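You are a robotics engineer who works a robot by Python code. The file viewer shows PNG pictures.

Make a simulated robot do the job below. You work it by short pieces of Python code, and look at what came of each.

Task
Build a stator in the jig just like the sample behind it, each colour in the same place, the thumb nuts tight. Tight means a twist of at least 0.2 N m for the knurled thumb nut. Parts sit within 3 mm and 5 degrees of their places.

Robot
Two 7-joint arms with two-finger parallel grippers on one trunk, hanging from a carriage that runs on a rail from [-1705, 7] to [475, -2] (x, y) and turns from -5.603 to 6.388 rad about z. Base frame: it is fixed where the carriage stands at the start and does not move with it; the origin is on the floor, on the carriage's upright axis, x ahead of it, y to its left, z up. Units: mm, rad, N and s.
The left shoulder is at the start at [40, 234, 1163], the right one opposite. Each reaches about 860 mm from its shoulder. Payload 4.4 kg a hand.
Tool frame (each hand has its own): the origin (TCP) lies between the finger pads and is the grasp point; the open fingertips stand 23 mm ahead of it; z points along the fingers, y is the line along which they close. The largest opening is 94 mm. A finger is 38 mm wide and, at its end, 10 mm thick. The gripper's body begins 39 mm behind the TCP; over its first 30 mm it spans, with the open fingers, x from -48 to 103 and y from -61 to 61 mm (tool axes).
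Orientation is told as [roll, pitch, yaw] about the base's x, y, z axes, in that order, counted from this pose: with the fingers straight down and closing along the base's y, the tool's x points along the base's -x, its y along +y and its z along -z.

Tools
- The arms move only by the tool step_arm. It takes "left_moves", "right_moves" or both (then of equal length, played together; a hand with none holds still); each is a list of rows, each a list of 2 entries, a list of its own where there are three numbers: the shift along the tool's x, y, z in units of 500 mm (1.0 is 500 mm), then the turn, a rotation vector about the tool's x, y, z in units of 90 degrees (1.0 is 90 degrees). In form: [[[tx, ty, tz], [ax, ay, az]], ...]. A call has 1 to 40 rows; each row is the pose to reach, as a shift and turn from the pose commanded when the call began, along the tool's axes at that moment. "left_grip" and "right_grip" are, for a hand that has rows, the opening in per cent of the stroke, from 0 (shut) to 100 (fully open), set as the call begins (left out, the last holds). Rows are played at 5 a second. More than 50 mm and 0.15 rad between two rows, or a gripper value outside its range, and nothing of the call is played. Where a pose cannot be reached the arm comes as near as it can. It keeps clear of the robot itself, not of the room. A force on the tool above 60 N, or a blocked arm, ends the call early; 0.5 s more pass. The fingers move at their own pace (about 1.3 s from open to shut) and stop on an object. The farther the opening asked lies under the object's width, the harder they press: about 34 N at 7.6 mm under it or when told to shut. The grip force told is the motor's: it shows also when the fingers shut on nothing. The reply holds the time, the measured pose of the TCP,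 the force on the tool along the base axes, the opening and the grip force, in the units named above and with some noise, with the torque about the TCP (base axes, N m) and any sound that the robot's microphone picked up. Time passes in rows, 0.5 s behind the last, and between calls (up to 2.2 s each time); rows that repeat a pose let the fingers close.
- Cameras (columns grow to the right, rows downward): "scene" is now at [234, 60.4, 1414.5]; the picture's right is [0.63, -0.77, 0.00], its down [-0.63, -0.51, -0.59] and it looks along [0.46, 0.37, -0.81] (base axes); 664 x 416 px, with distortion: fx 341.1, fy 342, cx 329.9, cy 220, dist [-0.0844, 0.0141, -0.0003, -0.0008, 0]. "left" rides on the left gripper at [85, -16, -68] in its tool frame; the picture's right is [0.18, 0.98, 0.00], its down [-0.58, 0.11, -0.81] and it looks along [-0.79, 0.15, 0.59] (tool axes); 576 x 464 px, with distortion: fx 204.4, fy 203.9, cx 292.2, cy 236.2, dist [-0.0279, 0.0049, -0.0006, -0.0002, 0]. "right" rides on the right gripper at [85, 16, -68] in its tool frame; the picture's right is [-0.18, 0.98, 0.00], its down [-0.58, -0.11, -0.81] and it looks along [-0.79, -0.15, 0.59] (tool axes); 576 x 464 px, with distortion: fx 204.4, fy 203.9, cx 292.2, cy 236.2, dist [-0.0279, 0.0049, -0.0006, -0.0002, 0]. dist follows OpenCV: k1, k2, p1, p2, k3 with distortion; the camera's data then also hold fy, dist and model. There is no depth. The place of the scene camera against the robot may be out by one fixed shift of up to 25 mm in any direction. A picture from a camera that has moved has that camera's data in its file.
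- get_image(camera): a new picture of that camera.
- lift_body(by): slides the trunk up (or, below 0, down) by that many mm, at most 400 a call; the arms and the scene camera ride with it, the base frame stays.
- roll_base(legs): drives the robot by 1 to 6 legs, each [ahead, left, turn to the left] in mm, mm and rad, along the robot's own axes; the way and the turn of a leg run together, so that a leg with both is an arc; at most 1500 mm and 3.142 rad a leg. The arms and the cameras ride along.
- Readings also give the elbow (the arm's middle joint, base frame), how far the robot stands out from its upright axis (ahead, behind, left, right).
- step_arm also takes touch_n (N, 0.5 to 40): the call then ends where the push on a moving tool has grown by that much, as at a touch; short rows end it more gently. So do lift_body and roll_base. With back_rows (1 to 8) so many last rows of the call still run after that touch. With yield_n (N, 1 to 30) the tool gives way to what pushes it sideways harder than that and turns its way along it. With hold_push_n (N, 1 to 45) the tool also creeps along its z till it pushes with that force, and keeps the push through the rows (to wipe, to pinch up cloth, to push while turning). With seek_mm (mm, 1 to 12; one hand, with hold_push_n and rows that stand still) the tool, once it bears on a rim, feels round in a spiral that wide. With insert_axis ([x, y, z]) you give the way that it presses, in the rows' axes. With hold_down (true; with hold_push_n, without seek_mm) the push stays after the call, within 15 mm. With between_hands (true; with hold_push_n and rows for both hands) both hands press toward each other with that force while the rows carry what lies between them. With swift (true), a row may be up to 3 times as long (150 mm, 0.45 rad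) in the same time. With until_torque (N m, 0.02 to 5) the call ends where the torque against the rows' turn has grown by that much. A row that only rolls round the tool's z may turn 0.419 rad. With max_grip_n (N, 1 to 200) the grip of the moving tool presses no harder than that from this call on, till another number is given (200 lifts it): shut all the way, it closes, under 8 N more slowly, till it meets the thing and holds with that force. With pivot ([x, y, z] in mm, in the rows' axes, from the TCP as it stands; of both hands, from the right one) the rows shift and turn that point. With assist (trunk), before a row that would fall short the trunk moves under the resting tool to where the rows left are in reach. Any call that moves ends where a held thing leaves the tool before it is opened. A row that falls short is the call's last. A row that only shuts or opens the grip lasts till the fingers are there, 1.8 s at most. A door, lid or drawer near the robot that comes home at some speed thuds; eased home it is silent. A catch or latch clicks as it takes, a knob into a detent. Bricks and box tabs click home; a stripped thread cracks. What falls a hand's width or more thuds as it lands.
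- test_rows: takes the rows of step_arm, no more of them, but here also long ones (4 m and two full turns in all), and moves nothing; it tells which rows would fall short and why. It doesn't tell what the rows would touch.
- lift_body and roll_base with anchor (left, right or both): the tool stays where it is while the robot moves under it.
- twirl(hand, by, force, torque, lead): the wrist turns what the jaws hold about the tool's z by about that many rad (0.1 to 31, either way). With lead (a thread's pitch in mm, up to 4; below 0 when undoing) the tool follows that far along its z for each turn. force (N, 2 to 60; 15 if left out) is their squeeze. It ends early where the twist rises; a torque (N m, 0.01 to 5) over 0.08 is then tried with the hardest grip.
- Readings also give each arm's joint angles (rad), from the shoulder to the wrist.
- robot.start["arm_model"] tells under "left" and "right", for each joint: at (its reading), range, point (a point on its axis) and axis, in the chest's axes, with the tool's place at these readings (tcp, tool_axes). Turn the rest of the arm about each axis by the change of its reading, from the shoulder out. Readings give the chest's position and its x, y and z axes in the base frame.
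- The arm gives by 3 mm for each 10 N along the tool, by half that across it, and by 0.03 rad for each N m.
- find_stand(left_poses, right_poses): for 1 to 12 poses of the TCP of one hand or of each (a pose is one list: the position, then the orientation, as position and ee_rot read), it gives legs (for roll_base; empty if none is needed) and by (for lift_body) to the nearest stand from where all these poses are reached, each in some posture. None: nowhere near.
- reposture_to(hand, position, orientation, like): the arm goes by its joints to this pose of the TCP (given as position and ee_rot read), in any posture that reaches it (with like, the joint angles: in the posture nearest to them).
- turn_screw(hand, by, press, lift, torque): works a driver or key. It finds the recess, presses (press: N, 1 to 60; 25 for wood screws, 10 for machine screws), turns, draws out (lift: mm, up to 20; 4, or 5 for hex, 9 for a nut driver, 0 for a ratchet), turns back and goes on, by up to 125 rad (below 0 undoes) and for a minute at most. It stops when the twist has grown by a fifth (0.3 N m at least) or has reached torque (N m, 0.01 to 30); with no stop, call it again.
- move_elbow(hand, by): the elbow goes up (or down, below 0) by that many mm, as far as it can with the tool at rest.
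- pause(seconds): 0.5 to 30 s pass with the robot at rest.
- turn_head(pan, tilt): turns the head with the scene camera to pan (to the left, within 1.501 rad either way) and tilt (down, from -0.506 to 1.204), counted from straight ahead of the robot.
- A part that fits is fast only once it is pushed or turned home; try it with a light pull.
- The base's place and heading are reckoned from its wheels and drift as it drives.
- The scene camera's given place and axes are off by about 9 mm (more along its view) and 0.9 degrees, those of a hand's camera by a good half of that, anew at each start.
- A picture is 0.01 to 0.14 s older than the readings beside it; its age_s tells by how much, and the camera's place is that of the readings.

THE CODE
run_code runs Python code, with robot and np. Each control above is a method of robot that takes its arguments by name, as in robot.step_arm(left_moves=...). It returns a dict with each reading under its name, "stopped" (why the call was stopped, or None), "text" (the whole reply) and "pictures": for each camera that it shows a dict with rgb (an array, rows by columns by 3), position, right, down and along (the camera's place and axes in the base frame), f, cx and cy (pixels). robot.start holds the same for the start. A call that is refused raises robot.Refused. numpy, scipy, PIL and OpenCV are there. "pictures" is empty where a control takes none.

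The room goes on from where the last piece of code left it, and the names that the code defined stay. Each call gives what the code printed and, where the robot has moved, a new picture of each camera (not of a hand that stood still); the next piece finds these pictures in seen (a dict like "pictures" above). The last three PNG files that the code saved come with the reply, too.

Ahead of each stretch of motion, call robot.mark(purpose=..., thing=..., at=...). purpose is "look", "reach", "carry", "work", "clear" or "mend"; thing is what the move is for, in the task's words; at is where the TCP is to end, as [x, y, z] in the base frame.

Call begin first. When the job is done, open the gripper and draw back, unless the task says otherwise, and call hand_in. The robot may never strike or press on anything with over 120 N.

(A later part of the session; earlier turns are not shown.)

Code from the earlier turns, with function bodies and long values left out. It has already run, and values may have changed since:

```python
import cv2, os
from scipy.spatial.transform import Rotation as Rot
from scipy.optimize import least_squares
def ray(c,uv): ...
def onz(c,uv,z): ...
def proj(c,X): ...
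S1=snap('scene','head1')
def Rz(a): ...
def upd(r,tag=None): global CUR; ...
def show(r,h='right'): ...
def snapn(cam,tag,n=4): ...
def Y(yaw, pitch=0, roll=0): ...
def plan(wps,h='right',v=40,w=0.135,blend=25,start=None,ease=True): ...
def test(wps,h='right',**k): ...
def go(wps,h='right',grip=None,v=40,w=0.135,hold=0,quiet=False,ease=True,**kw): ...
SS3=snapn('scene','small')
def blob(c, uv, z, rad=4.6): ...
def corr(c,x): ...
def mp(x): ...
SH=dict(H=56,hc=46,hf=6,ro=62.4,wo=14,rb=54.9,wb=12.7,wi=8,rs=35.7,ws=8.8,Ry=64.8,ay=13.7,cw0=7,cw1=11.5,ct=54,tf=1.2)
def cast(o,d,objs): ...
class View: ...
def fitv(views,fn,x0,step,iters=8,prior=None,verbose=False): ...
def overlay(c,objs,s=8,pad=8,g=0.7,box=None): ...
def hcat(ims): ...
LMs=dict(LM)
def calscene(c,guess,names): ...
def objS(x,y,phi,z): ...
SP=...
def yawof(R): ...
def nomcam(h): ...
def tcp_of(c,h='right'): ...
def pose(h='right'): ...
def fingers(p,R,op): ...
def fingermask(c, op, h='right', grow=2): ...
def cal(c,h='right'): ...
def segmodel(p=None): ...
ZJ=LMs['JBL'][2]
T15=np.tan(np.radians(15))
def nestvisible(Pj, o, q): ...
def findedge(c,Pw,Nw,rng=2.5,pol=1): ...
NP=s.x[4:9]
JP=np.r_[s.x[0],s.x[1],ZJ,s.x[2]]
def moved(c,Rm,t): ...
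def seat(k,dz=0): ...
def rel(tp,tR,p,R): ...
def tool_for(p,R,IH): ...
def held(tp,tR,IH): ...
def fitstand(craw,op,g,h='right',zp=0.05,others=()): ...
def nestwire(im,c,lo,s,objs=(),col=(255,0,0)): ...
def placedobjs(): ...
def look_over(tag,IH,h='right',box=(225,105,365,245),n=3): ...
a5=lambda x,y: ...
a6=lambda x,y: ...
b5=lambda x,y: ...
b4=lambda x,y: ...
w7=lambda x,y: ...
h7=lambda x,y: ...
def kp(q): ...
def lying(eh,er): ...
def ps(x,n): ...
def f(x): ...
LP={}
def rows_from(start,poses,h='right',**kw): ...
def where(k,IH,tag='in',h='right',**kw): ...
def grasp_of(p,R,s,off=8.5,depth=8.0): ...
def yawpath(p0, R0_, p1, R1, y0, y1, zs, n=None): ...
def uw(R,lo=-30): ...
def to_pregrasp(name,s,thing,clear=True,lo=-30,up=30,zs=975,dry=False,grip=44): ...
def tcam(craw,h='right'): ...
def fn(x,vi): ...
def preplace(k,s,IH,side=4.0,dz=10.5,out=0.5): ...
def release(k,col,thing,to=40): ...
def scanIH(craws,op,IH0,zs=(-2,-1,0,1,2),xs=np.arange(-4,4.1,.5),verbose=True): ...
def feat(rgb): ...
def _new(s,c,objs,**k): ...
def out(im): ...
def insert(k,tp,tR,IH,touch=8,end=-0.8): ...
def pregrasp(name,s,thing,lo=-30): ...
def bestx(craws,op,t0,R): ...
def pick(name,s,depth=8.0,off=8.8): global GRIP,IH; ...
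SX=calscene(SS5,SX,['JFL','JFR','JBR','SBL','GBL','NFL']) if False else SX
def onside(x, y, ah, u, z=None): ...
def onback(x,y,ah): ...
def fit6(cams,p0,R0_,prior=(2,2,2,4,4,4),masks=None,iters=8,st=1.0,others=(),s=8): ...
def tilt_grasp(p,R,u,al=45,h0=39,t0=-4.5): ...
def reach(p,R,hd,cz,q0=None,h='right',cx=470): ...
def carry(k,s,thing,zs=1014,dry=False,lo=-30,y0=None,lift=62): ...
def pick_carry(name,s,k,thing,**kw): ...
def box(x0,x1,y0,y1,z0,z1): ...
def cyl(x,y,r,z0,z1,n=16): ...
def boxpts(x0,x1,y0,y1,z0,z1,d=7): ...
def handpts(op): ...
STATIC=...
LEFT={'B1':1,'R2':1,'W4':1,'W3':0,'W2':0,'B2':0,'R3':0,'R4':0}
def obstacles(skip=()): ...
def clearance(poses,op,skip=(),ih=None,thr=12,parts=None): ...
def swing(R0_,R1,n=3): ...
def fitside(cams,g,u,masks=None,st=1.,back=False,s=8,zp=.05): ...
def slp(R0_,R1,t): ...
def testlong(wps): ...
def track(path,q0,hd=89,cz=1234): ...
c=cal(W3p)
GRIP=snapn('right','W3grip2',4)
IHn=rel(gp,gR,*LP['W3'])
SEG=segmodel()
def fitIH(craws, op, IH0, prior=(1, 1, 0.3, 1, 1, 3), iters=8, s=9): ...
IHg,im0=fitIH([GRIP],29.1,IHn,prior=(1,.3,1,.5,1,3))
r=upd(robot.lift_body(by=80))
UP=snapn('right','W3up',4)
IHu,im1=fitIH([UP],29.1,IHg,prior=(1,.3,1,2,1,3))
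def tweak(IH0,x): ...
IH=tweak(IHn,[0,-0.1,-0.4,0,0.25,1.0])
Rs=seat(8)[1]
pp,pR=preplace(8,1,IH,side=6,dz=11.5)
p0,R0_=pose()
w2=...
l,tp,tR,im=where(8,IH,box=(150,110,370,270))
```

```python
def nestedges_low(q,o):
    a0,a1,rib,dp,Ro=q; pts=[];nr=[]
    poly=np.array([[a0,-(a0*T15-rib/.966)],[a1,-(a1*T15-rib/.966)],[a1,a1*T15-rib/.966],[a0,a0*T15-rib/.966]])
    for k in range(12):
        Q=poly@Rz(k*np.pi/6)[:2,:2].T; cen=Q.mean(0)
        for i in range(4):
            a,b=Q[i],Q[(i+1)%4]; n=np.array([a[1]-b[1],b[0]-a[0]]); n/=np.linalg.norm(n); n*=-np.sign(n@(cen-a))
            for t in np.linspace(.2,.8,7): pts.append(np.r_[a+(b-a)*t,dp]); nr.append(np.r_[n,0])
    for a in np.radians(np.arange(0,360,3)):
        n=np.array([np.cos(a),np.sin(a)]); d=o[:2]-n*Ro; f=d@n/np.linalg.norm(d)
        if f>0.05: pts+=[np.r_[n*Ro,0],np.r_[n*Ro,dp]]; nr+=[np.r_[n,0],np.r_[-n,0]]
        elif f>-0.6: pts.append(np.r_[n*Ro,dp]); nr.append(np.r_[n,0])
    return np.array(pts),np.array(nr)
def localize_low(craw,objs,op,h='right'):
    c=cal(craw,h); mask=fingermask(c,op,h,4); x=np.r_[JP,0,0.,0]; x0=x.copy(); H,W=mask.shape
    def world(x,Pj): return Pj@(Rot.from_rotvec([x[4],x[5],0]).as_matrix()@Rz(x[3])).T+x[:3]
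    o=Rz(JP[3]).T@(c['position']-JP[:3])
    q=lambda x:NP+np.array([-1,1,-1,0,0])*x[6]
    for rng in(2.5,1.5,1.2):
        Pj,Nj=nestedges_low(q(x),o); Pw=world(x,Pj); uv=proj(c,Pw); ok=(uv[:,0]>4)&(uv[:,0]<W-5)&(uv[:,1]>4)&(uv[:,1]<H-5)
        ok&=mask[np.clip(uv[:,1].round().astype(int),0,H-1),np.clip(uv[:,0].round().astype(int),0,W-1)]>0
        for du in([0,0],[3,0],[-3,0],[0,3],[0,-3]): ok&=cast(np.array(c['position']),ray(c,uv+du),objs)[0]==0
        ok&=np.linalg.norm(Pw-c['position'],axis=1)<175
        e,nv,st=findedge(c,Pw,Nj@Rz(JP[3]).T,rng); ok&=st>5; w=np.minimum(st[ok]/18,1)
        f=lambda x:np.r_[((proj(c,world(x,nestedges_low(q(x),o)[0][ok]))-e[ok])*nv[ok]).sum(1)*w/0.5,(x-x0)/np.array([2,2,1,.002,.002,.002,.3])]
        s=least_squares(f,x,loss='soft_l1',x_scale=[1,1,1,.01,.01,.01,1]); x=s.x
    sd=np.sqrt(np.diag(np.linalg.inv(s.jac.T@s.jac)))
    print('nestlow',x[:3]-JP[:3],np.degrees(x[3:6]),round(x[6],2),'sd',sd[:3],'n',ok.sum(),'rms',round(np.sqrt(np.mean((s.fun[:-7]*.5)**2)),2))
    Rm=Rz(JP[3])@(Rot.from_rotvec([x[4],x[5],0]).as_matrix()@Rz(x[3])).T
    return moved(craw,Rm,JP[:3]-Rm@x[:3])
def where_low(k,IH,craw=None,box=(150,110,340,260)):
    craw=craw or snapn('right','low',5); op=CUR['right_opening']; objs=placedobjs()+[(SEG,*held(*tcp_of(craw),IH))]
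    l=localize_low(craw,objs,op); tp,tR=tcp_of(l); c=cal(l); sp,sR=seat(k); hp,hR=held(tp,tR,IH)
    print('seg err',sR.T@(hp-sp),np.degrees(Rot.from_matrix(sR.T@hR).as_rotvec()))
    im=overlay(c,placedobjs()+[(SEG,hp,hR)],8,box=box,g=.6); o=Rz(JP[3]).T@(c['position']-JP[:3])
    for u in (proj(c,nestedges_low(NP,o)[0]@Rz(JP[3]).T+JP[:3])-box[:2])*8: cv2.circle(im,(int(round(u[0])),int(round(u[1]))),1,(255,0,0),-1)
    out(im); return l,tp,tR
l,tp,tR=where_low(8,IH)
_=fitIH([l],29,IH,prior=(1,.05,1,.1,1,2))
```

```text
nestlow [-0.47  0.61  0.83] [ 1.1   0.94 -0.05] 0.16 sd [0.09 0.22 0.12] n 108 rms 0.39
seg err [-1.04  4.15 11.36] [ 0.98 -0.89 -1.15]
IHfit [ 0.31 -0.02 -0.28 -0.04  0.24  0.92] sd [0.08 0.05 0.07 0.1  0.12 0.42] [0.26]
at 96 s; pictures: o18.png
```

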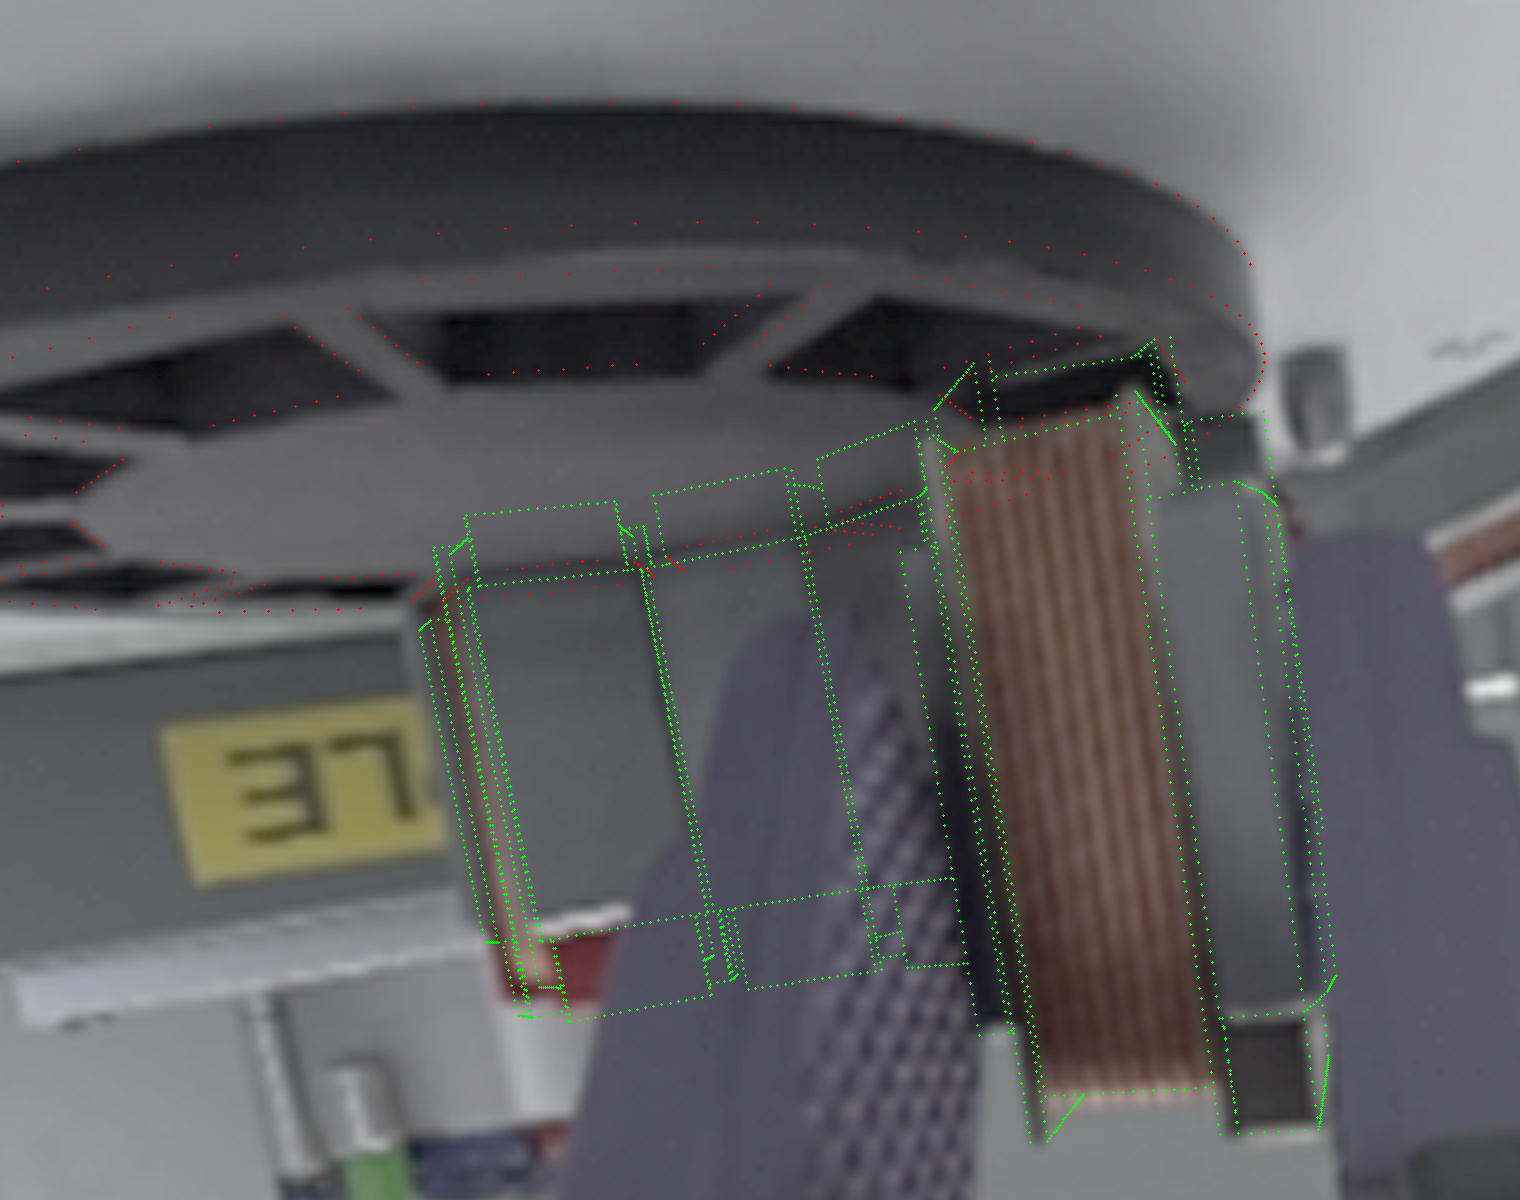

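```python
def rob(r,c=1.0): return np.sign(r)*np.sqrt(2*c*c*(np.sqrt(1+(r/c)**2)-1))
NL=np.array([37.4,56.5,1.7,7.8,64.0])
def localize_low(craw,objs,op,h='right',free=False):
    c=cal(craw,h); mask=fingermask(c,op,h,4); x=np.r_[JP,0,0.,NL]; x0=x.copy(); H,W=mask.shape
    def world(x,Pj): return Pj@(Rot.from_rotvec([x[4],x[5],0]).as_matrix()@Rz(x[3])).T+x[:3]
    o=Rz(JP[3]).T@(c['position']-JP[:3]); pr=np.r_[2,2,1,.002,.001,.001,[.3,.3,.3,.5,.2] if free else [.1,.1,.1,.05,.05]]
    for rng in(3,2,1.5,1.2):
        Pj,Nj=nestedges_low(x[6:],o); Pw=world(x,Pj); uv=proj(c,Pw); ok=(uv[:,0]>4)&(uv[:,0]<W-5)&(uv[:,1]>4)&(uv[:,1]<H-5)
        ok&=mask[np.clip(uv[:,1].round().astype(int),0,H-1),np.clip(uv[:,0].round().astype(int),0,W-1)]>0
        for du in([0,0],[2,0],[-2,0],[0,2],[0,-2]): ok&=cast(np.array(c['position']),ray(c,uv+du),objs)[0]==0
        ok&=np.linalg.norm(Pw-c['position'],axis=1)<185
        e,nv,st=findedge(c,Pw,Nj@Rz(JP[3]).T,rng); ok&=st>4; w=np.minimum(st[ok]/12,1); n0=len(Pj)
        def f(x):
            q=x[6:].copy(); Pj=nestedges_low(np.r_[q[:4],Ro0],o)[0]; rr=np.hypot(Pj[:,0],Pj[:,1]); Pj[rr>Ro0-.01,:2]*=q[4]/Ro0
            return np.r_[rob(((proj(c,world(x,Pj[ok]))-e[ok])*nv[ok]).sum(1)*w/0.5),(x-x0)/pr]
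        Ro0=x[10]; s=least_squares(f,x,x_scale=pr); x=s.x
    sd=np.sqrt(np.diag(np.linalg.inv(s.jac.T@s.jac)))
    print('nestlow',x[:3]-JP[:3],np.degrees(x[3:6]),x[6:],'sd',sd[:3],'n',ok.sum(),'rms',round(np.sqrt(np.mean((s.fun[:-11]*.5)**2)),2))
    Rm=Rz(JP[3])@(Rot.from_rotvec([x[4],x[5],0]).as_matrix()@Rz(x[3])).T; global NLfit; NLfit=x[6:]
    return moved(craw,Rm,JP[:3]-Rm@x[:3])
def where_low(k,IH,craw=None,box=(150,110,340,260),free=False):
    craw=craw or snapn('right','low',5); op=CUR['right_opening']; objs=placedobjs()+[(SEG,*held(*tcp_of(craw),IH))]
    l=localize_low(craw,objs,op,free=free); tp,tR=tcp_of(l); c=cal(l); sp,sR=seat(k); hp,hR=held(tp,tR,IH)
    print('seg err',sR.T@(hp-sp),np.degrees(Rot.from_matrix(sR.T@hR).as_rotvec()))
    im=overlay(c,placedobjs()+[(SEG,hp,hR)],8,box=box,g=.6); o=Rz(JP[3]).T@(c['position']-JP[:3])
    for u in (proj(c,nestedges_low(NLfit,o)[0]@Rz(JP[3]).T+JP[:3])-box[:2])*8: cv2.circle(im,(int(round(u[0])),int(round(u[1]))),1,(255,0,0),-1)
    out(im); return l,tp,tR
l,tp,tR=where_low(8,IH,free=True)
```

```text
nestlow [-0.72  2.04 -0.81] [-0.18 -0.05  0.05] [37.73 56.45  2.    8.04 63.85] sd [0.06 0.43 0.13] n 238 rms 0.33
seg err [-0.54  6.71 12.46] [ 0.19 -0.3   0.14]
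at 96 s; pictures: o19.png
```

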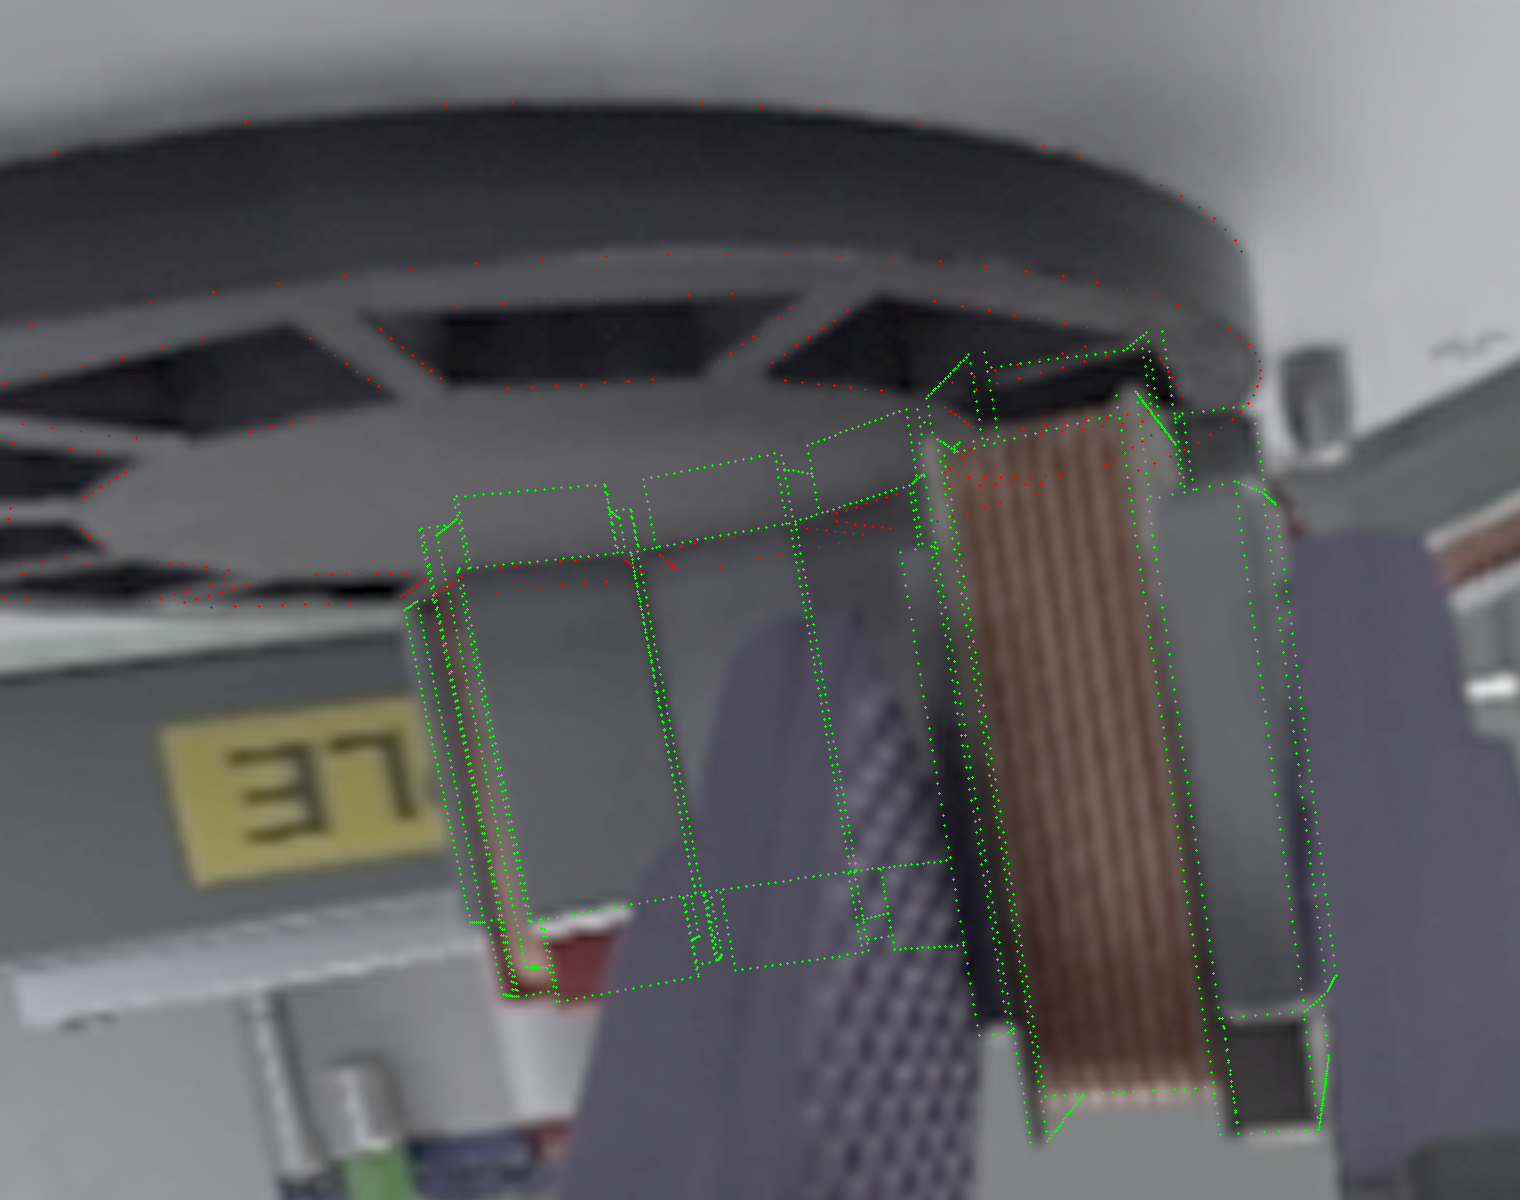

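```python
NL=np.array([37.6,56.4,1.95,8.0,63.9]); SH.update(H=57.3,hc=47.4,hf=8.1,ct=53.8); SEG=segmodel()
def handmask(c,tp,tR,op,grow=1):
    m=np.ones(c['rgb'].shape[:2],np.uint8); a=op/2
    bs=[(-19,19,s*a,s*(a+10),-27,23) for s in(1,-1)]+[(-20,20,s*a,s*(a+16),-39,0) for s in(1,-1)]+[(-32,32,-61,61,-60,-39),(-48,48,-55,55,-200,-55)]
    for b in bs: cv2.fillConvexPoly(m,cv2.convexHull(proj(c,box(*b)['V']@tR.T+tp).round().astype(np.int32)),0)
    return m
def scenecheck(k,tp,tR,IH,names=('JFL','JBL','JBR','SFL','SFR','GBL','TFL','TBL','TBR','TFR')):
    global SX
    sc=snapn('scene','chk',8); SX=calscene(sc,SX,[n for n in names if n in LMs]); c=corr(sc,SX); sR=seat(k)[1]; hp,hR=held(tp,tR,IH); op=CUR['right_opening']
    fg=fingers(tp,tR,op)
    def fn(x,vi):
        d=sR@[x[0],x[1],0]; e=sR@[x[2],x[3],0]
        return [(SEG,hp+d,hR)]+[(q,p+d,R) for q,p,R in fg]+[(SEG,p+e,R) for _,p,R in placedobjs()]
    v=View(c,fn(np.zeros(4),0),pad=2,ss=3,bg=5); x,sd=fitv([v],fn,np.zeros(4),[.7]*4,iters=8,prior=[2]*4)
    print('scene: held shift',x[:2],'placed shift',x[2:],'sd',sd,'-> err',sR.T@(hp-seat(k)[0])+np.r_[x[:2]-x[2:],0]); out(overlay(c,fn(x,0),14,2)); return x
for n,g in dict(TFL=(349,297),TFR=(567,297),TBL=(349,476.5),TBR=(567.5,476.5)).items():
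    c=corr(SS3,calscene(SS3,SX,['JBL','JBR','JFL','JFR','SFL','SFR','SBL','GBL','NFL','NBL','NFR'])) if n=='TFL' else c
    LMs[n]=onz(c,blob(c,proj(c,[*g,855.7]),855.7)[0],855.7); print(n,LMs[n])
x=scenecheck(8,tp,tR,IH)
```

```text
[  0.06  14.38 -10.32] [ 0.7  -0.84  0.41] [-0.01  0.09 -0.02 -0.15 -0.01 -0.08 -0.02  0.09 -0.    0.07  0.09 -0.06 -0.11  0.03 -0.1  -0.04 -0.03 -0.04  0.3   0.01 -0.09  0.09]
TFL [346.84 299.37 855.7 ]
TFR [567.62 298.48 855.7 ]
TBL [347.13 480.55 855.7 ]
TBR [568.32 479.86 855.7 ]
[  0.26  15.04 -10.33] [ 0.75 -0.83  0.41] [ 0.02 -0.04 -0.06  0.11  0.05 -0.02 -0.02  0.12  0.11 -0.04 -0.1  -0.    0.08 -0.03 -0.06 -0.03 -0.03 -0.19 -0.    0.13]
scene: held shift [-0.   -2.66] placed shift [0.29 0.81] sd [0.22 0.22 0.17 0.14] -> err [-0.83  3.25 12.46]
at 96 s; pictures: o20.png
```

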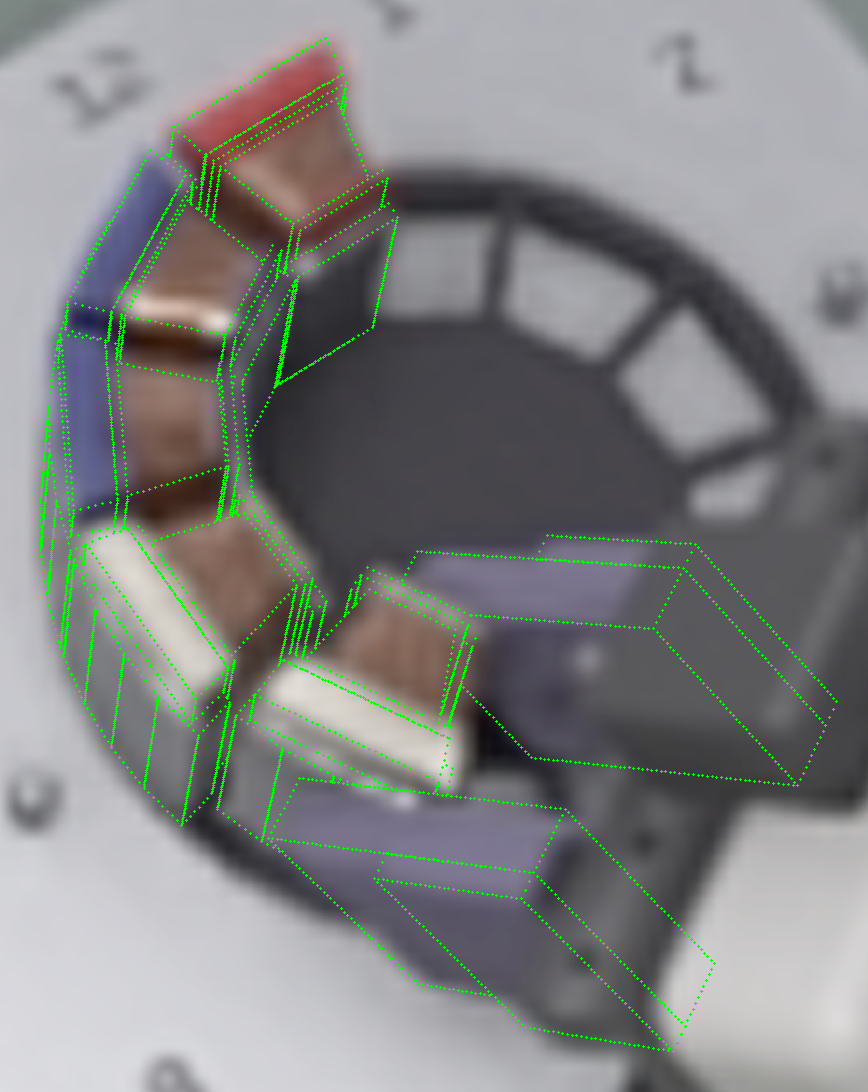

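```python
IH=tweak(IH,[-0.15,-1.0,0,0,0,0])
def insert_low(k,tp,tR,IH,touch=6,end=-0.8):
    dzs=[11,10,8.5,6.5,4,1.5,end,end]
    r=rows_from((tp,tR),[tool_for(*seat(k,dz),IH) for dz in dzs],touch_n=touch)
    return where_low(k,IH)
l,tp,tR=insert_low(8,tp,tR,IH)
```

```text
t 98.0 stop None p [705.3, 352.2, 904.6] rot [0.007, -0.811, 2.071] F [0.2, -0.4, 2.9] T [-0.01, -0.03, 0.01] open 29.0 33.7 q [0.691, 1.131, -1.649, 2.215, -0.187, -0.719, 1.325]
   ["right joints allow a turn about the tool's z of: [3.84, -4.887]"]
nestlow [-1.48  1.6  -0.67] [-0.19 -0.02  0.01] [37.64 56.39  2.05  8.01 63.89] sd [0.08 0.24 0.07] n 213 rms 0.37
seg err [-0.08 -0.45  0.85] [-0.56  0.04  0.17]
at 98 s; pictures: scene, right, o21.png
```

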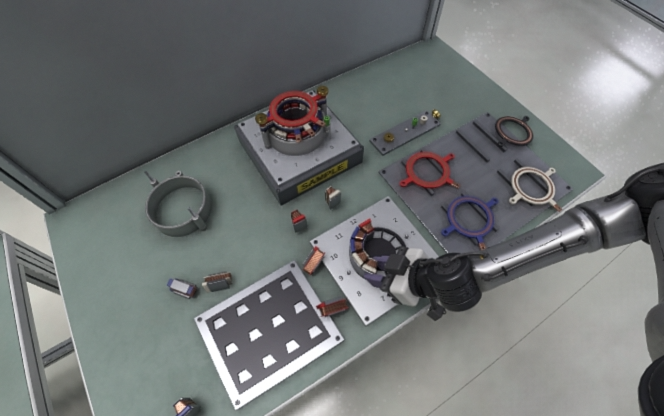

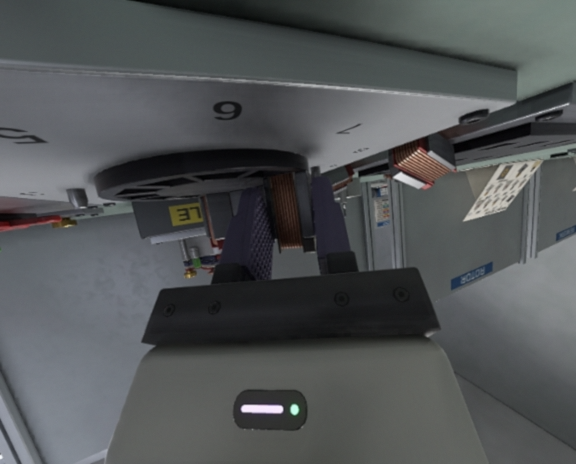

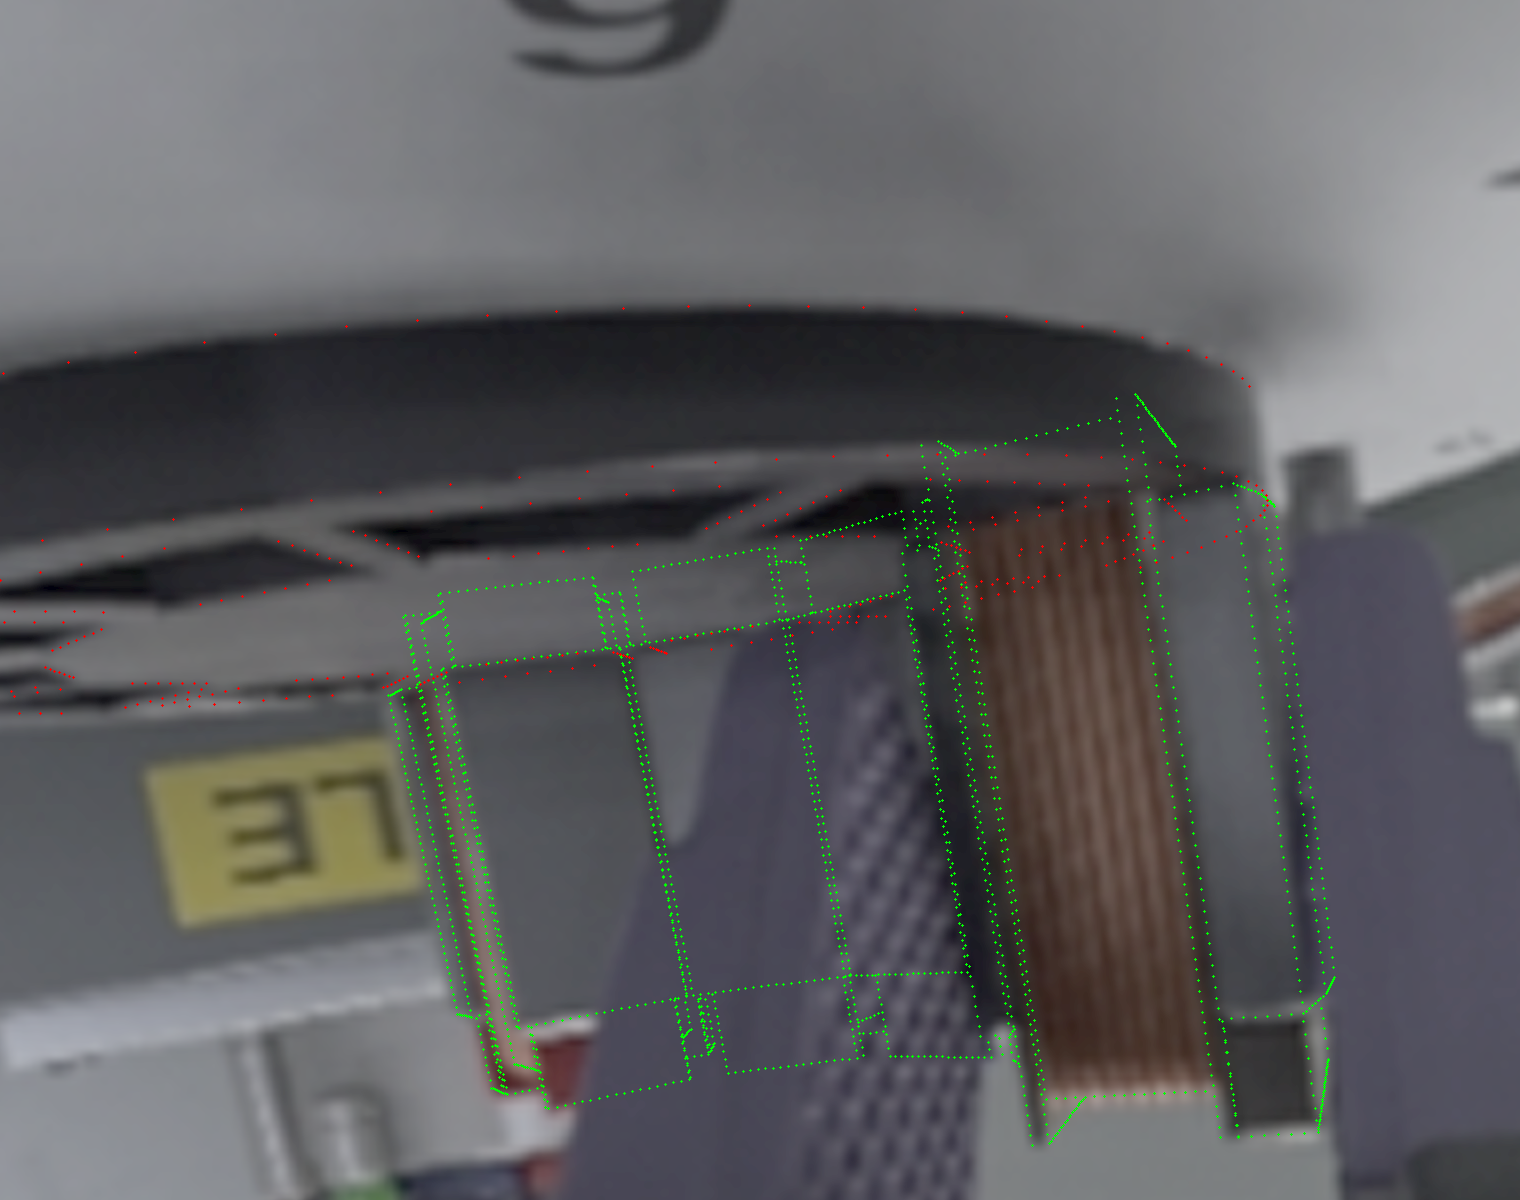

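```python
release(8,'W','white segment at place 8',to=37)
STATIC['jig'][1]=cyl(JP[0],JP[1],65,800,ZJ+8)
for n,u,k in(('R3',1,7),('R4',-1,1)):
  for al,h0 in((35,38),(40,39),(46,41)):
    print(n,al); gp,gR=tilt_grasp(*LP[n],u,al,h0,-5); U=LP[n][1][:,1]*u; clearance([(gp,gR),(gp+U*30,gR)],37,[n],thr=20)
    pp,pR=tilt_grasp(*seat(k),u,al,h0,-5); clearance([(pp,pR)],37,['R3'],thr=20)
    print(reach(gp,gR,89,1314),reach(pp,pR,89,1314))
```

```text
t 99.5 stop None p [705.3, 352.3, 904.6] rot [0.007, -0.811, 2.071] F [-0.1, -0.3, 0.6] T [-0.04, 0.02, 0.03] open 37.2 0.1 q [0.693, 1.131, -1.649, 2.215, -0.183, -0.721, 1.323]
   ["right joints allow a turn about the tool's z of: [3.84, -4.887]"]
R3 35
{('finger', 'table'): (12.7, 0), ('finger', 'jig'): (0.7, 0), ('finger', 'p11'): (16.5, 0), ('finger', 'p10'): (12.4, 0), ('finger', 'p9'): (16.5, 1), ('rail', 'R2'): (10.3, 0), ('rail', 'p11'): (0.6, 0), ('rail', 'p10'): (-4.9, 0), ('rail', 'p9'): (1.4, 0), ('body', 'R2'): (17.9, 0), ('body', 'p11'): (-6.0, 0), ('body', 'p10'): (-2.1, 0), ('body', 'p9'): (10.9, 0), ('body', 'p12'): (6.2, 0)}
{('finger', 'jig'): (8.2, 0), ('finger', 'p9'): (17.3, 0), ('finger', 'p8'): (5.6, 0)}
(array([ 1.59,  0.47, -2.57,  1.6 , -0.07,  0.4 , -2.31]), np.float64(0.0033262912346562023)) (array([ 0.36,  1.19, -1.09,  2.14,  0.96, -0.64, -0.16]), np.float64(0.005005111779076295))
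R3 40
{('finger', 'table'): (13.0, 0), ('finger', 'jig'): (1.0, 0), ('finger', 'p11'): (18.6, 0), ('finger', 'p10'): (13.8, 0), ('finger', 'p9'): (16.3, 0), ('rail', 'R2'): (14.4, 0), ('rail', 'p11'): (4.4, 0), ('rail', 'p10'): (-3.5, 0), ('rail', 'p9'): (1.4, 0), ('body', 'p11'): (-0.7, 0), ('body', 'p10'): (-0.4, 0), ('body', 'p9'): (9.3, 0), ('body', 'p12'): (12.9, 0)}
{('finger', 'jig'): (6.6, 0), ('finger', 'p9'): (17.3, 0), ('finger', 'p8'): (5.6, 0), ('cam', 'jig'): (19.6, 0), ('cam', 'ringplate'): (16.0, 0)}
(array([ 1.61,  0.46, -2.57,  1.64, -0.3 ,  0.31, -2.08]), np.float64(0.004269336053856003)) (array([ 0.3 ,  1.2 , -1.05,  2.11,  1.01, -0.52, -0.24]), np.float64(0.005661442690117664))
R3 46
{('finger', 'table'): (13.6, 0), ('finger', 'jig'): (1.6, 0), ('finger', 'p10'): (15.7, 0), ('finger', 'p9'): (16.3, 0), ('rail', 'R2'): (19.3, 0), ('rail', 'p11'): (9.9, 0), ('rail', 'p10'): (-2.8, 0), ('rail', 'p9'): (1.7, 0), ('body', 'p11'): (-0.5, 0), ('body', 'p10'): (1.8, 0), ('body', 'p9'): (9.2, 0), ('body', 'p12'): (17.9, 0)}
{('finger', 'jig'): (5.7, 0), ('finger', 'p9'): (17.3, 0), ('finger', 'p8'): (5.6, 0), ('cam', 'table'): (16.2, 0), ('cam', 'jig'): (8.8, 0), ('cam', 'ringplate'): (13.4, 0)}
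(array([ 0.69,  0.67, -1.1 ,  1.69,  1.28, -1.17,  1.89]), np.float64(0.010151252979755814)) (array([ 0.27,  1.21, -1.05,  2.09,  1.12, -0.38, -0.37]), np.float64(0.0067600167340441655))
R4 35
{('finger', 'table'): (12.5, 0), ('finger', 'tray'): (6.5, 0)}
{('finger', 'jig'): (8.2, 0), ('finger', 'p11'): (17.3, 0), ('finger', 'p12'): (5.6, 0)}
(array([ 1.02,  0.31, -1.81,  1.83,  0.93, -2.01,  0.39]), np.float64(0.003622932994959479)) (array([ 0.71,  1.16, -1.32,  1.86,  1.4 , -0.59, -0.52]), np.float64(0.0035848535827729478))
R4 40
{('finger', 'table'): (12.8, 0), ('finger', 'tray'): (6.8, 0)}
{('finger', 'jig'): (6.6, 0), ('finger', 'p11'): (17.3, 0), ('finger', 'p12'): (5.6, 0), ('cam', 'ringplate'): (9.6, 0)}
(array([ 0.94,  0.37, -1.71,  1.89,  0.81, -2.01,  0.33]), np.float64(0.0036023321290520626)) (array([ 0.73,  1.18, -1.38,  1.84,  1.54, -0.47, -0.66]), np.float64(0.003577877509349803))
R4 46
{('finger', 'table'): (13.5, 0), ('finger', 'tray'): (7.5, 0)}
{('finger', 'jig'): (5.7, 0), ('finger', 'p11'): (17.3, 0), ('finger', 'p12'): (5.6, 0), ('cam', 'table'): (16.2, 0), ('cam', 'jig'): (14.8, 0), ('cam', 'ringplate'): (-5.8, 0)}
(array([ 0.82,  0.42, -1.56,  1.94,  0.66, -2.01,  0.21]), np.float64(0.0034182429905411345)) (array([ 0.59,  1.18, -1.24,  1.81,  1.74, -0.42, -0.9 ]), np.float64(0.004153348552099808))
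at 100 s; pictures: scene, right
```

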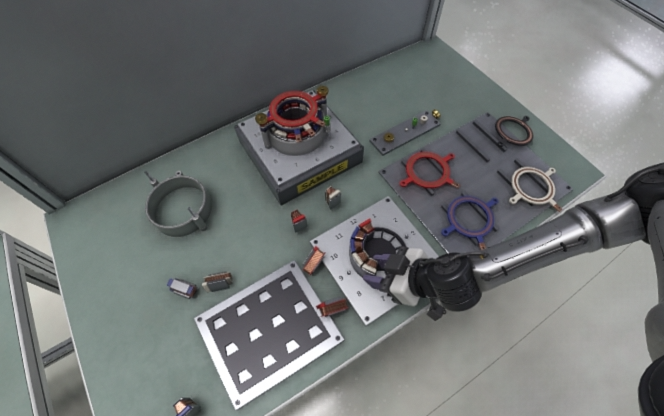

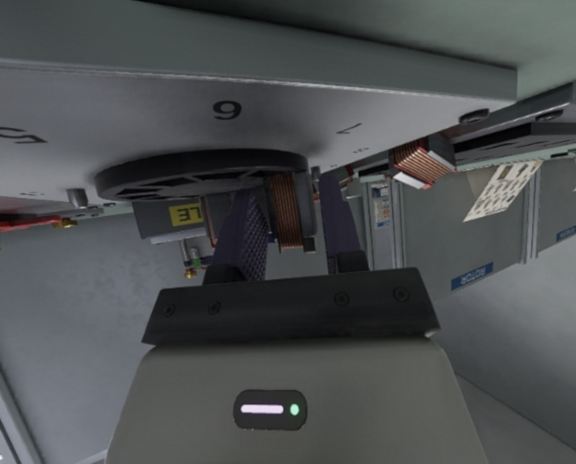

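```python
def tilt_grasp(p,R,u,al=45,h0=39,t0=-4.5,flip=False):
    er,et,eh=R.T; U=u*et; a=np.radians(al); z=-(np.cos(a)*eh+np.sin(a)*U); x=np.cos(a)*U-np.sin(a)*eh
    apex=p+er*3.0+U*t0+eh*h0; tcp=apex-(-19*x+23*z)
    if flip: x=-x
    return tcp,np.c_[x,np.cross(z,x),z]
for n,u,k in(('R3',1,7),('R4',-1,1)):
  for al,h0 in((55,43),(60,45),(66,46)):
    print(n,al); gp,gR=tilt_grasp(*LP[n],u,al,h0,-4.5,True); U=LP[n][1][:,1]*u; clearance([(gp,gR),(gp+U*30,gR)],36,[n],thr=20)
    pp,pR=tilt_grasp(*seat(k),u,al,h0,-4.5,True); clearance([(pp,pR)],37,['R3'],thr=20)
    print(reach(gp,gR,89,1314),reach(pp,pR,89,1314),yawof(gR))
```

```text
R3 55
{('finger', 'table'): (14.7, 0), ('finger', 'jig'): (2.7, 0), ('finger', 'p9'): (16.5, 0), ('rail', 'p11'): (16.2, 0), ('rail', 'p10'): (0.2, 0), ('rail', 'p9'): (2.1, 0), ('body', 'p11'): (7.3, 0), ('body', 'p10'): (5.8, 0), ('body', 'p9'): (11.5, 0), ('cam', 'p11'): (1.8, 0), ('cam', 'p12'): (1.4, 0)}
{('finger', 'jig'): (3.9, 0), ('finger', 'p9'): (17.6, 0), ('finger', 'p8'): (5.9, 0)}
(array([ 0.81,  0.69, -1.3 ,  1.74,  1.15, -1.15, -1.06]), np.float64(0.0013628539325812197)) (array([ 0.77,  1.25, -1.71,  2.03,  0.44,  0.02, -2.76]), np.float64(0.002525972103839378)) -153.8870320276758
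R3 60
{('finger', 'table'): (15.3, 0), ('finger', 'jig'): (3.3, 0), ('finger', 'p9'): (18.2, 0), ('rail', 'p10'): (2.6, 0), ('rail', 'p9'): (2.7, 0), ('body', 'p11'): (12.0, 0), ('body', 'p10'): (10.6, 0), ('body', 'p9'): (12.6, 0), ('cam', 'p11'): (7.3, 0), ('cam', 'p12'): (5.5, 0)}
{('finger', 'jig'): (4.1, 0), ('finger', 'p9'): (17.6, 0), ('finger', 'p8'): (5.9, 0)}
(array([ 0.81,  0.67, -1.3 ,  1.77,  1.05, -1.21, -0.99]), np.float64(0.0014629463969543376)) (array([ 0.65,  1.24, -1.6 ,  1.99,  0.48,  0.12, -2.83]), np.float64(0.0028629632827893736)) -154.732685802705
R3 66
{('finger', 'table'): (15.6, 0), ('finger', 'jig'): (3.6, 0), ('finger', 'tray'): (19.6, 0), ('rail', 'p10'): (6.4, 0), ('rail', 'p9'): (3.2, 0), ('body', 'p11'): (17.8, 0), ('body', 'p10'): (15.2, 0), ('body', 'p9'): (15.2, 0), ('cam', 'p11'): (14.0, 0), ('cam', 'p10'): (18.7, 0), ('cam', 'p12'): (14.0, 0)}
{('finger', 'jig'): (3.3, 0), ('finger', 'p9'): (17.6, 0), ('finger', 'p8'): (5.9, 0), ('rail', 'jig'): (16.6, 0), ('body', 'jig'): (16.5, 0)}
(array([ 0.8 ,  0.64, -1.3 ,  1.79,  0.93, -1.29, -0.92]), np.float64(0.0015486423318148525)) (array([ 0.58,  1.23, -1.54,  1.94,  0.54,  0.26, -2.92]), np.float64(0.0030165950870943794)) -155.70723425407837
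R4 55
{('finger', 'table'): (14.7, 0), ('finger', 'jig'): (19.4, 0), ('finger', 'tray'): (8.7, 0)}
{('finger', 'jig'): (3.9, 0), ('finger', 'p11'): (17.6, 0), ('finger', 'p12'): (5.9, 0)}
(array([ 1.21,  0.41, -2.02,  2.02,  0.88, -1.57, -2.64]), np.float64(0.0006645965620742342)) (array([ 1.23,  1.14, -2.13,  1.75,  0.34,  0.26, -2.47]), np.float64(0.0032461876466465347)) -17.901589734146004
R4 60
{('finger', 'table'): (15.3, 0), ('finger', 'jig'): (19.9, 0), ('finger', 'tray'): (9.3, 0)}
{('finger', 'jig'): (4.1, 0), ('finger', 'p11'): (17.6, 0), ('finger', 'p12'): (5.9, 0), ('rail', 'jig'): (19.8, 0), ('body', 'ringplate'): (16.0, 0)}
(array([ 1.2 ,  0.46, -2.02,  2.06,  0.82, -1.5 , -2.65]), np.float64(0.0007295757833062005)) (array([ 1.09,  1.16, -1.97,  1.72,  0.34,  0.34, -2.51]), np.float64(0.003030155303744157)) -16.629386725183846
R4 66
{('finger', 'table'): (15.7, 0), ('finger', 'jig'): (17.1, 0), ('finger', 'tray'): (9.1, 0)}
{('finger', 'jig'): (3.3, 0), ('finger', 'p11'): (17.6, 0), ('finger', 'p12'): (5.9, 0), ('rail', 'jig'): (12.6, 0), ('rail', 'ringplate'): (15.9, 0), ('body', 'jig'): (16.5, 0), ('body', 'ringplate'): (6.5, 0)}
(array([ 1.19,  0.51, -2.01,  2.09,  0.75, -1.41, -2.66]), np.float64(0.0008393700231432341)) (array([ 0.94,  1.15, -1.83,  1.67,  0.38,  0.44, -2.58]), np.float64(0.0029943557337494815)) -15.150762565956832
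at 100 s; pictures: none, as the robot has not moved
```

```python
tc=tcam(GRIP)
for uv in((160,290),(417,268)): print(onz(tc,uv,-39))
xr=onz(tc,(290,279),-39)[0]
for uv in((143,342),(440,329),(153,348),(430,338)):
    d=ray(tc,uv); print(tc['position']+d*(xr-tc['position'][0])/d[0])
lp=np.array(robot.start['left_position']); 
c=corr(S1,SX); parts=[box(-22,22,-53,53,-60,-39),box(-36,36,-50,50,-105,-60),box(78,103,-36,-2,-75,-57),box(85,122,-40,-2,-100,-70)]
out(overlay(c,[(parts,lp,Y(0))]+fingers(lp,Y(0),94),7,10))
```

```text
[ 25.3  -46.76 -39.  ]
[ 25.19  46.83 -39.  ]
[ 25.54 -45.43 -57.57]
[ 25.54  46.33 -57.56]
[ 25.54 -40.69 -59.47]
[ 25.54  43.04 -59.62]
at 100 s; pictures: o22.png
```

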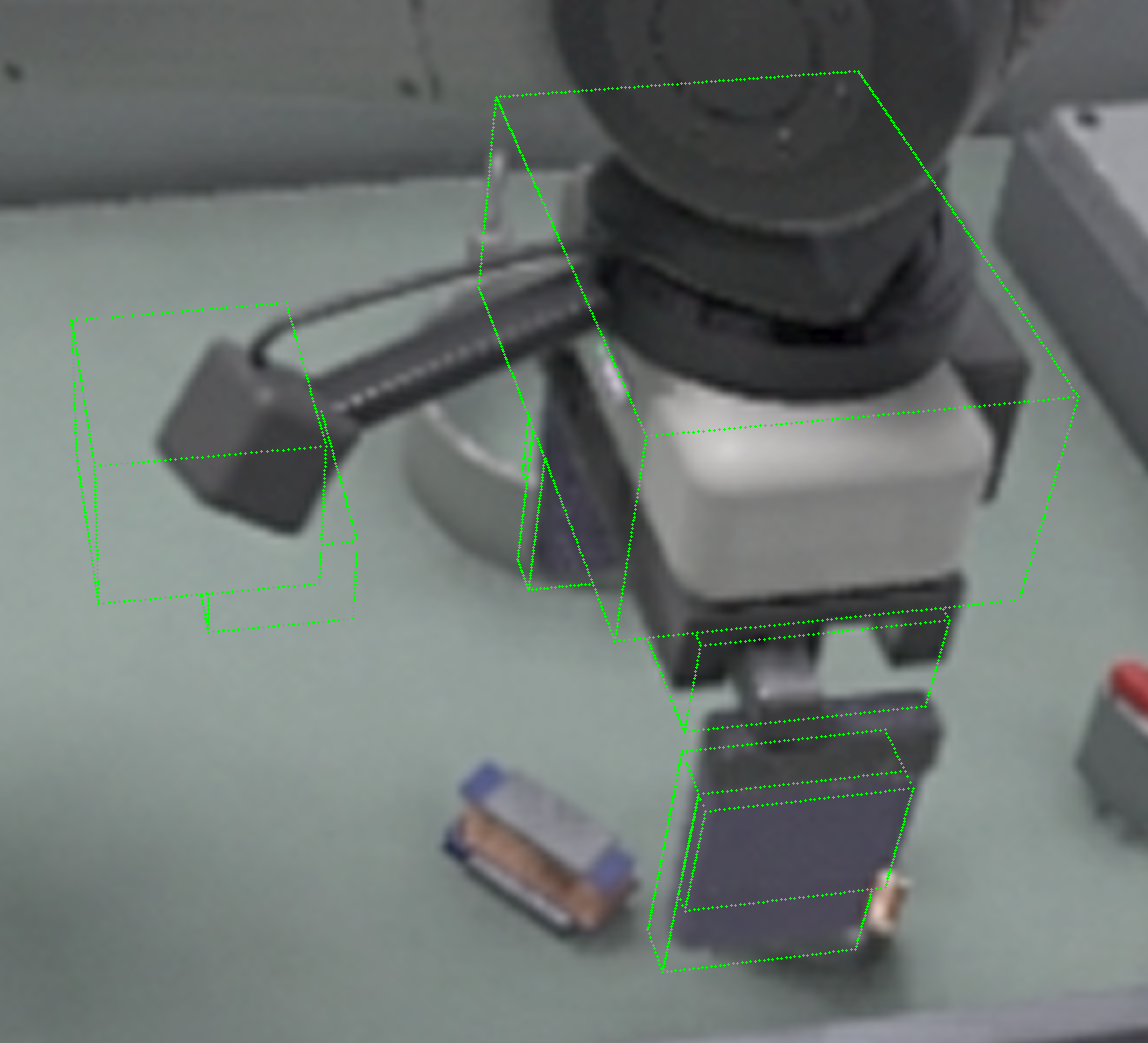

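```python
def handpts(op):
    a=op/2; d={}
    d['finger']=np.vstack([boxpts(-19,19,s*a,s*(a+9),-27,23,4) for s in(1,-1)]+[boxpts(-19,19,s*a,s*(a+13),-27,0,5) for s in(1,-1)]+[boxpts(-20,20,s*(a+4),s*(a+15),-39,-27) for s in(1,-1)])
    d['rail']=boxpts(-26,26,-48,48,-60,-39); d['body']=np.vstack([boxpts(-30,30,-46,46,-115,-55,8),boxpts(-48,-30,-35,35,-115,-55,8)])
    t,Rn=nomcam('right'); d['cam']=boxpts(-14,14,-14,14,-28,3)@Rn.T+t
    rs=np.random.RandomState(1).randn(300,3); d['wrist']=rs/np.linalg.norm(rs,axis=1)[:,None]*58+[0,0,-162]; return d
for al,h0,fl in((46,41,False),(50,41,False),(60,45,True)):
    print(al); gp,gR=tilt_grasp(*LP['R3'],1,al,h0,-4.5,fl); U=LP['R3'][1][:,1]; clearance([(gp,gR),(gp+U*30,gR)],36,['R3'],thr=20)
    pp,pR=tilt_grasp(*seat(7),1,al,h0,-4.5,fl); clearance([(pp,pR)],37,['R3'],thr=20)
```

```text
46
{('finger', 'table'): (14.1, 0), ('finger', 'jig'): (2.1, 0), ('finger', 'p10'): (19.9, 0), ('rail', 'p11'): (14.1, 0), ('rail', 'p10'): (4.7, 0), ('rail', 'p9'): (8.9, 0), ('body', 'p11'): (4.6, 0), ('body', 'p10'): (5.4, 0), ('body', 'p9'): (13.5, 0)}
{('finger', 'jig'): (5.7, 0), ('finger', 'p9'): (17.6, 0), ('finger', 'p8'): (5.9, 0), ('cam', 'jig'): (11.9, 0)}
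50
{('finger', 'table'): (14.1, 0), ('finger', 'jig'): (2.1, 0), ('finger', 'p9'): (19.7, 0), ('rail', 'p11'): (17.8, 0), ('rail', 'p10'): (6.9, 0), ('rail', 'p9'): (9.8, 0), ('body', 'p11'): (4.5, 0), ('body', 'p10'): (5.7, 0), ('body', 'p9'): (14.5, 0)}
{('finger', 'jig'): (3.9, 0), ('finger', 'p9'): (17.6, 0), ('finger', 'p8'): (5.9, 0), ('cam', 'table'): (10.0, 0), ('cam', 'jig'): (4.5, 0)}
60
{('finger', 'table'): (15.3, 0), ('finger', 'jig'): (3.3, 0), ('rail', 'p10'): (10.5, 0), ('rail', 'p9'): (9.7, 0), ('body', 'p10'): (15.9, 0), ('body', 'p9'): (15.9, 0), ('cam', 'p11'): (5.7, 0), ('cam', 'p12'): (5.7, 0)}
{('finger', 'jig'): (4.1, 0), ('finger', 'p9'): (17.6, 0), ('finger', 'p8'): (5.9, 0)}
at 100 s; pictures: none, as the robot has not moved
```

```python
for k in(6,7):
    pp,pR=tilt_grasp(*seat(k),1,62,45,-4.5,True); print(reach(pp,pR,89,1314))
p0,R0_=pose(); _,p,R=objS(*SP['R2']); gp,gR=grasp_of(p,R,1); pre=gp+[0,0,30]
wps=[(p0-R0_[:,2]*35,R0_,16),(p0-R0_[:,2]*45+[0,0,45],R0_,28),(np.array([670,460,1000]),slp(R0_,gR,.6)),(pre+[3,-8,18],gR),(pre,gR,20)]
test(wps); c_=clearance(plan(wps),40,thr=15)
```

```text
(array([ 1.31,  1.1 , -2.32,  1.73,  0.01,  0.66, -2.47]), np.float64(0.0030908126838606748))
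(array([ 0.62,  1.24, -1.57,  1.98,  0.5 ,  0.17, -2.86]), np.float64(0.0029476253641370622))
16 rows: every row is in reach
{('finger', 'jig'): (8.6, 0), ('finger', 'p9'): (8.2, 0), ('finger', 'p8'): (4.6, 0)}
at 100 s; pictures: scene
```

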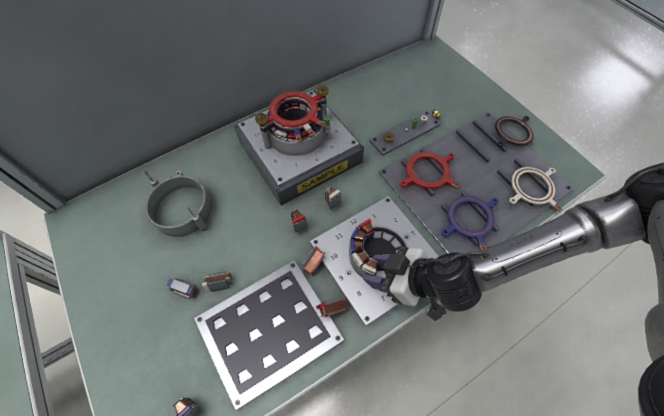

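```python
robot.mark(purpose='reach',thing='red segment for place 7',at=list(gp))
go(wps,grip=41)
def refit(name):
    craw=snapn('right',name+'pre',3); x,im=fitstand(craw,CUR['right_opening'],SP[name],zp=0.05); print('d',x-SP[name]); SP[name]=list(x); out(im); return craw
cr=refit('R2')
```

```text
t 103.1 stop None p [636.5, 557.3, 950.3] rot [0.005, 0.001, 3.075] F [-0.2, -0.2, 0.4] T [0.0, -0.01, 0.01] open 41.3 0.1 q [1.395, 0.504, -1.88, 1.456, 1.457, -1.168, -0.525]
   ["right joints allow a turn about the tool's z of: [3.491, -2.443]"]
stand [627.7  558.46 -92.83 849.67] 0.31
d [-0.24 -1.53  0.8  -0.03]
at 103 s; pictures: scene, right, o23.png
```

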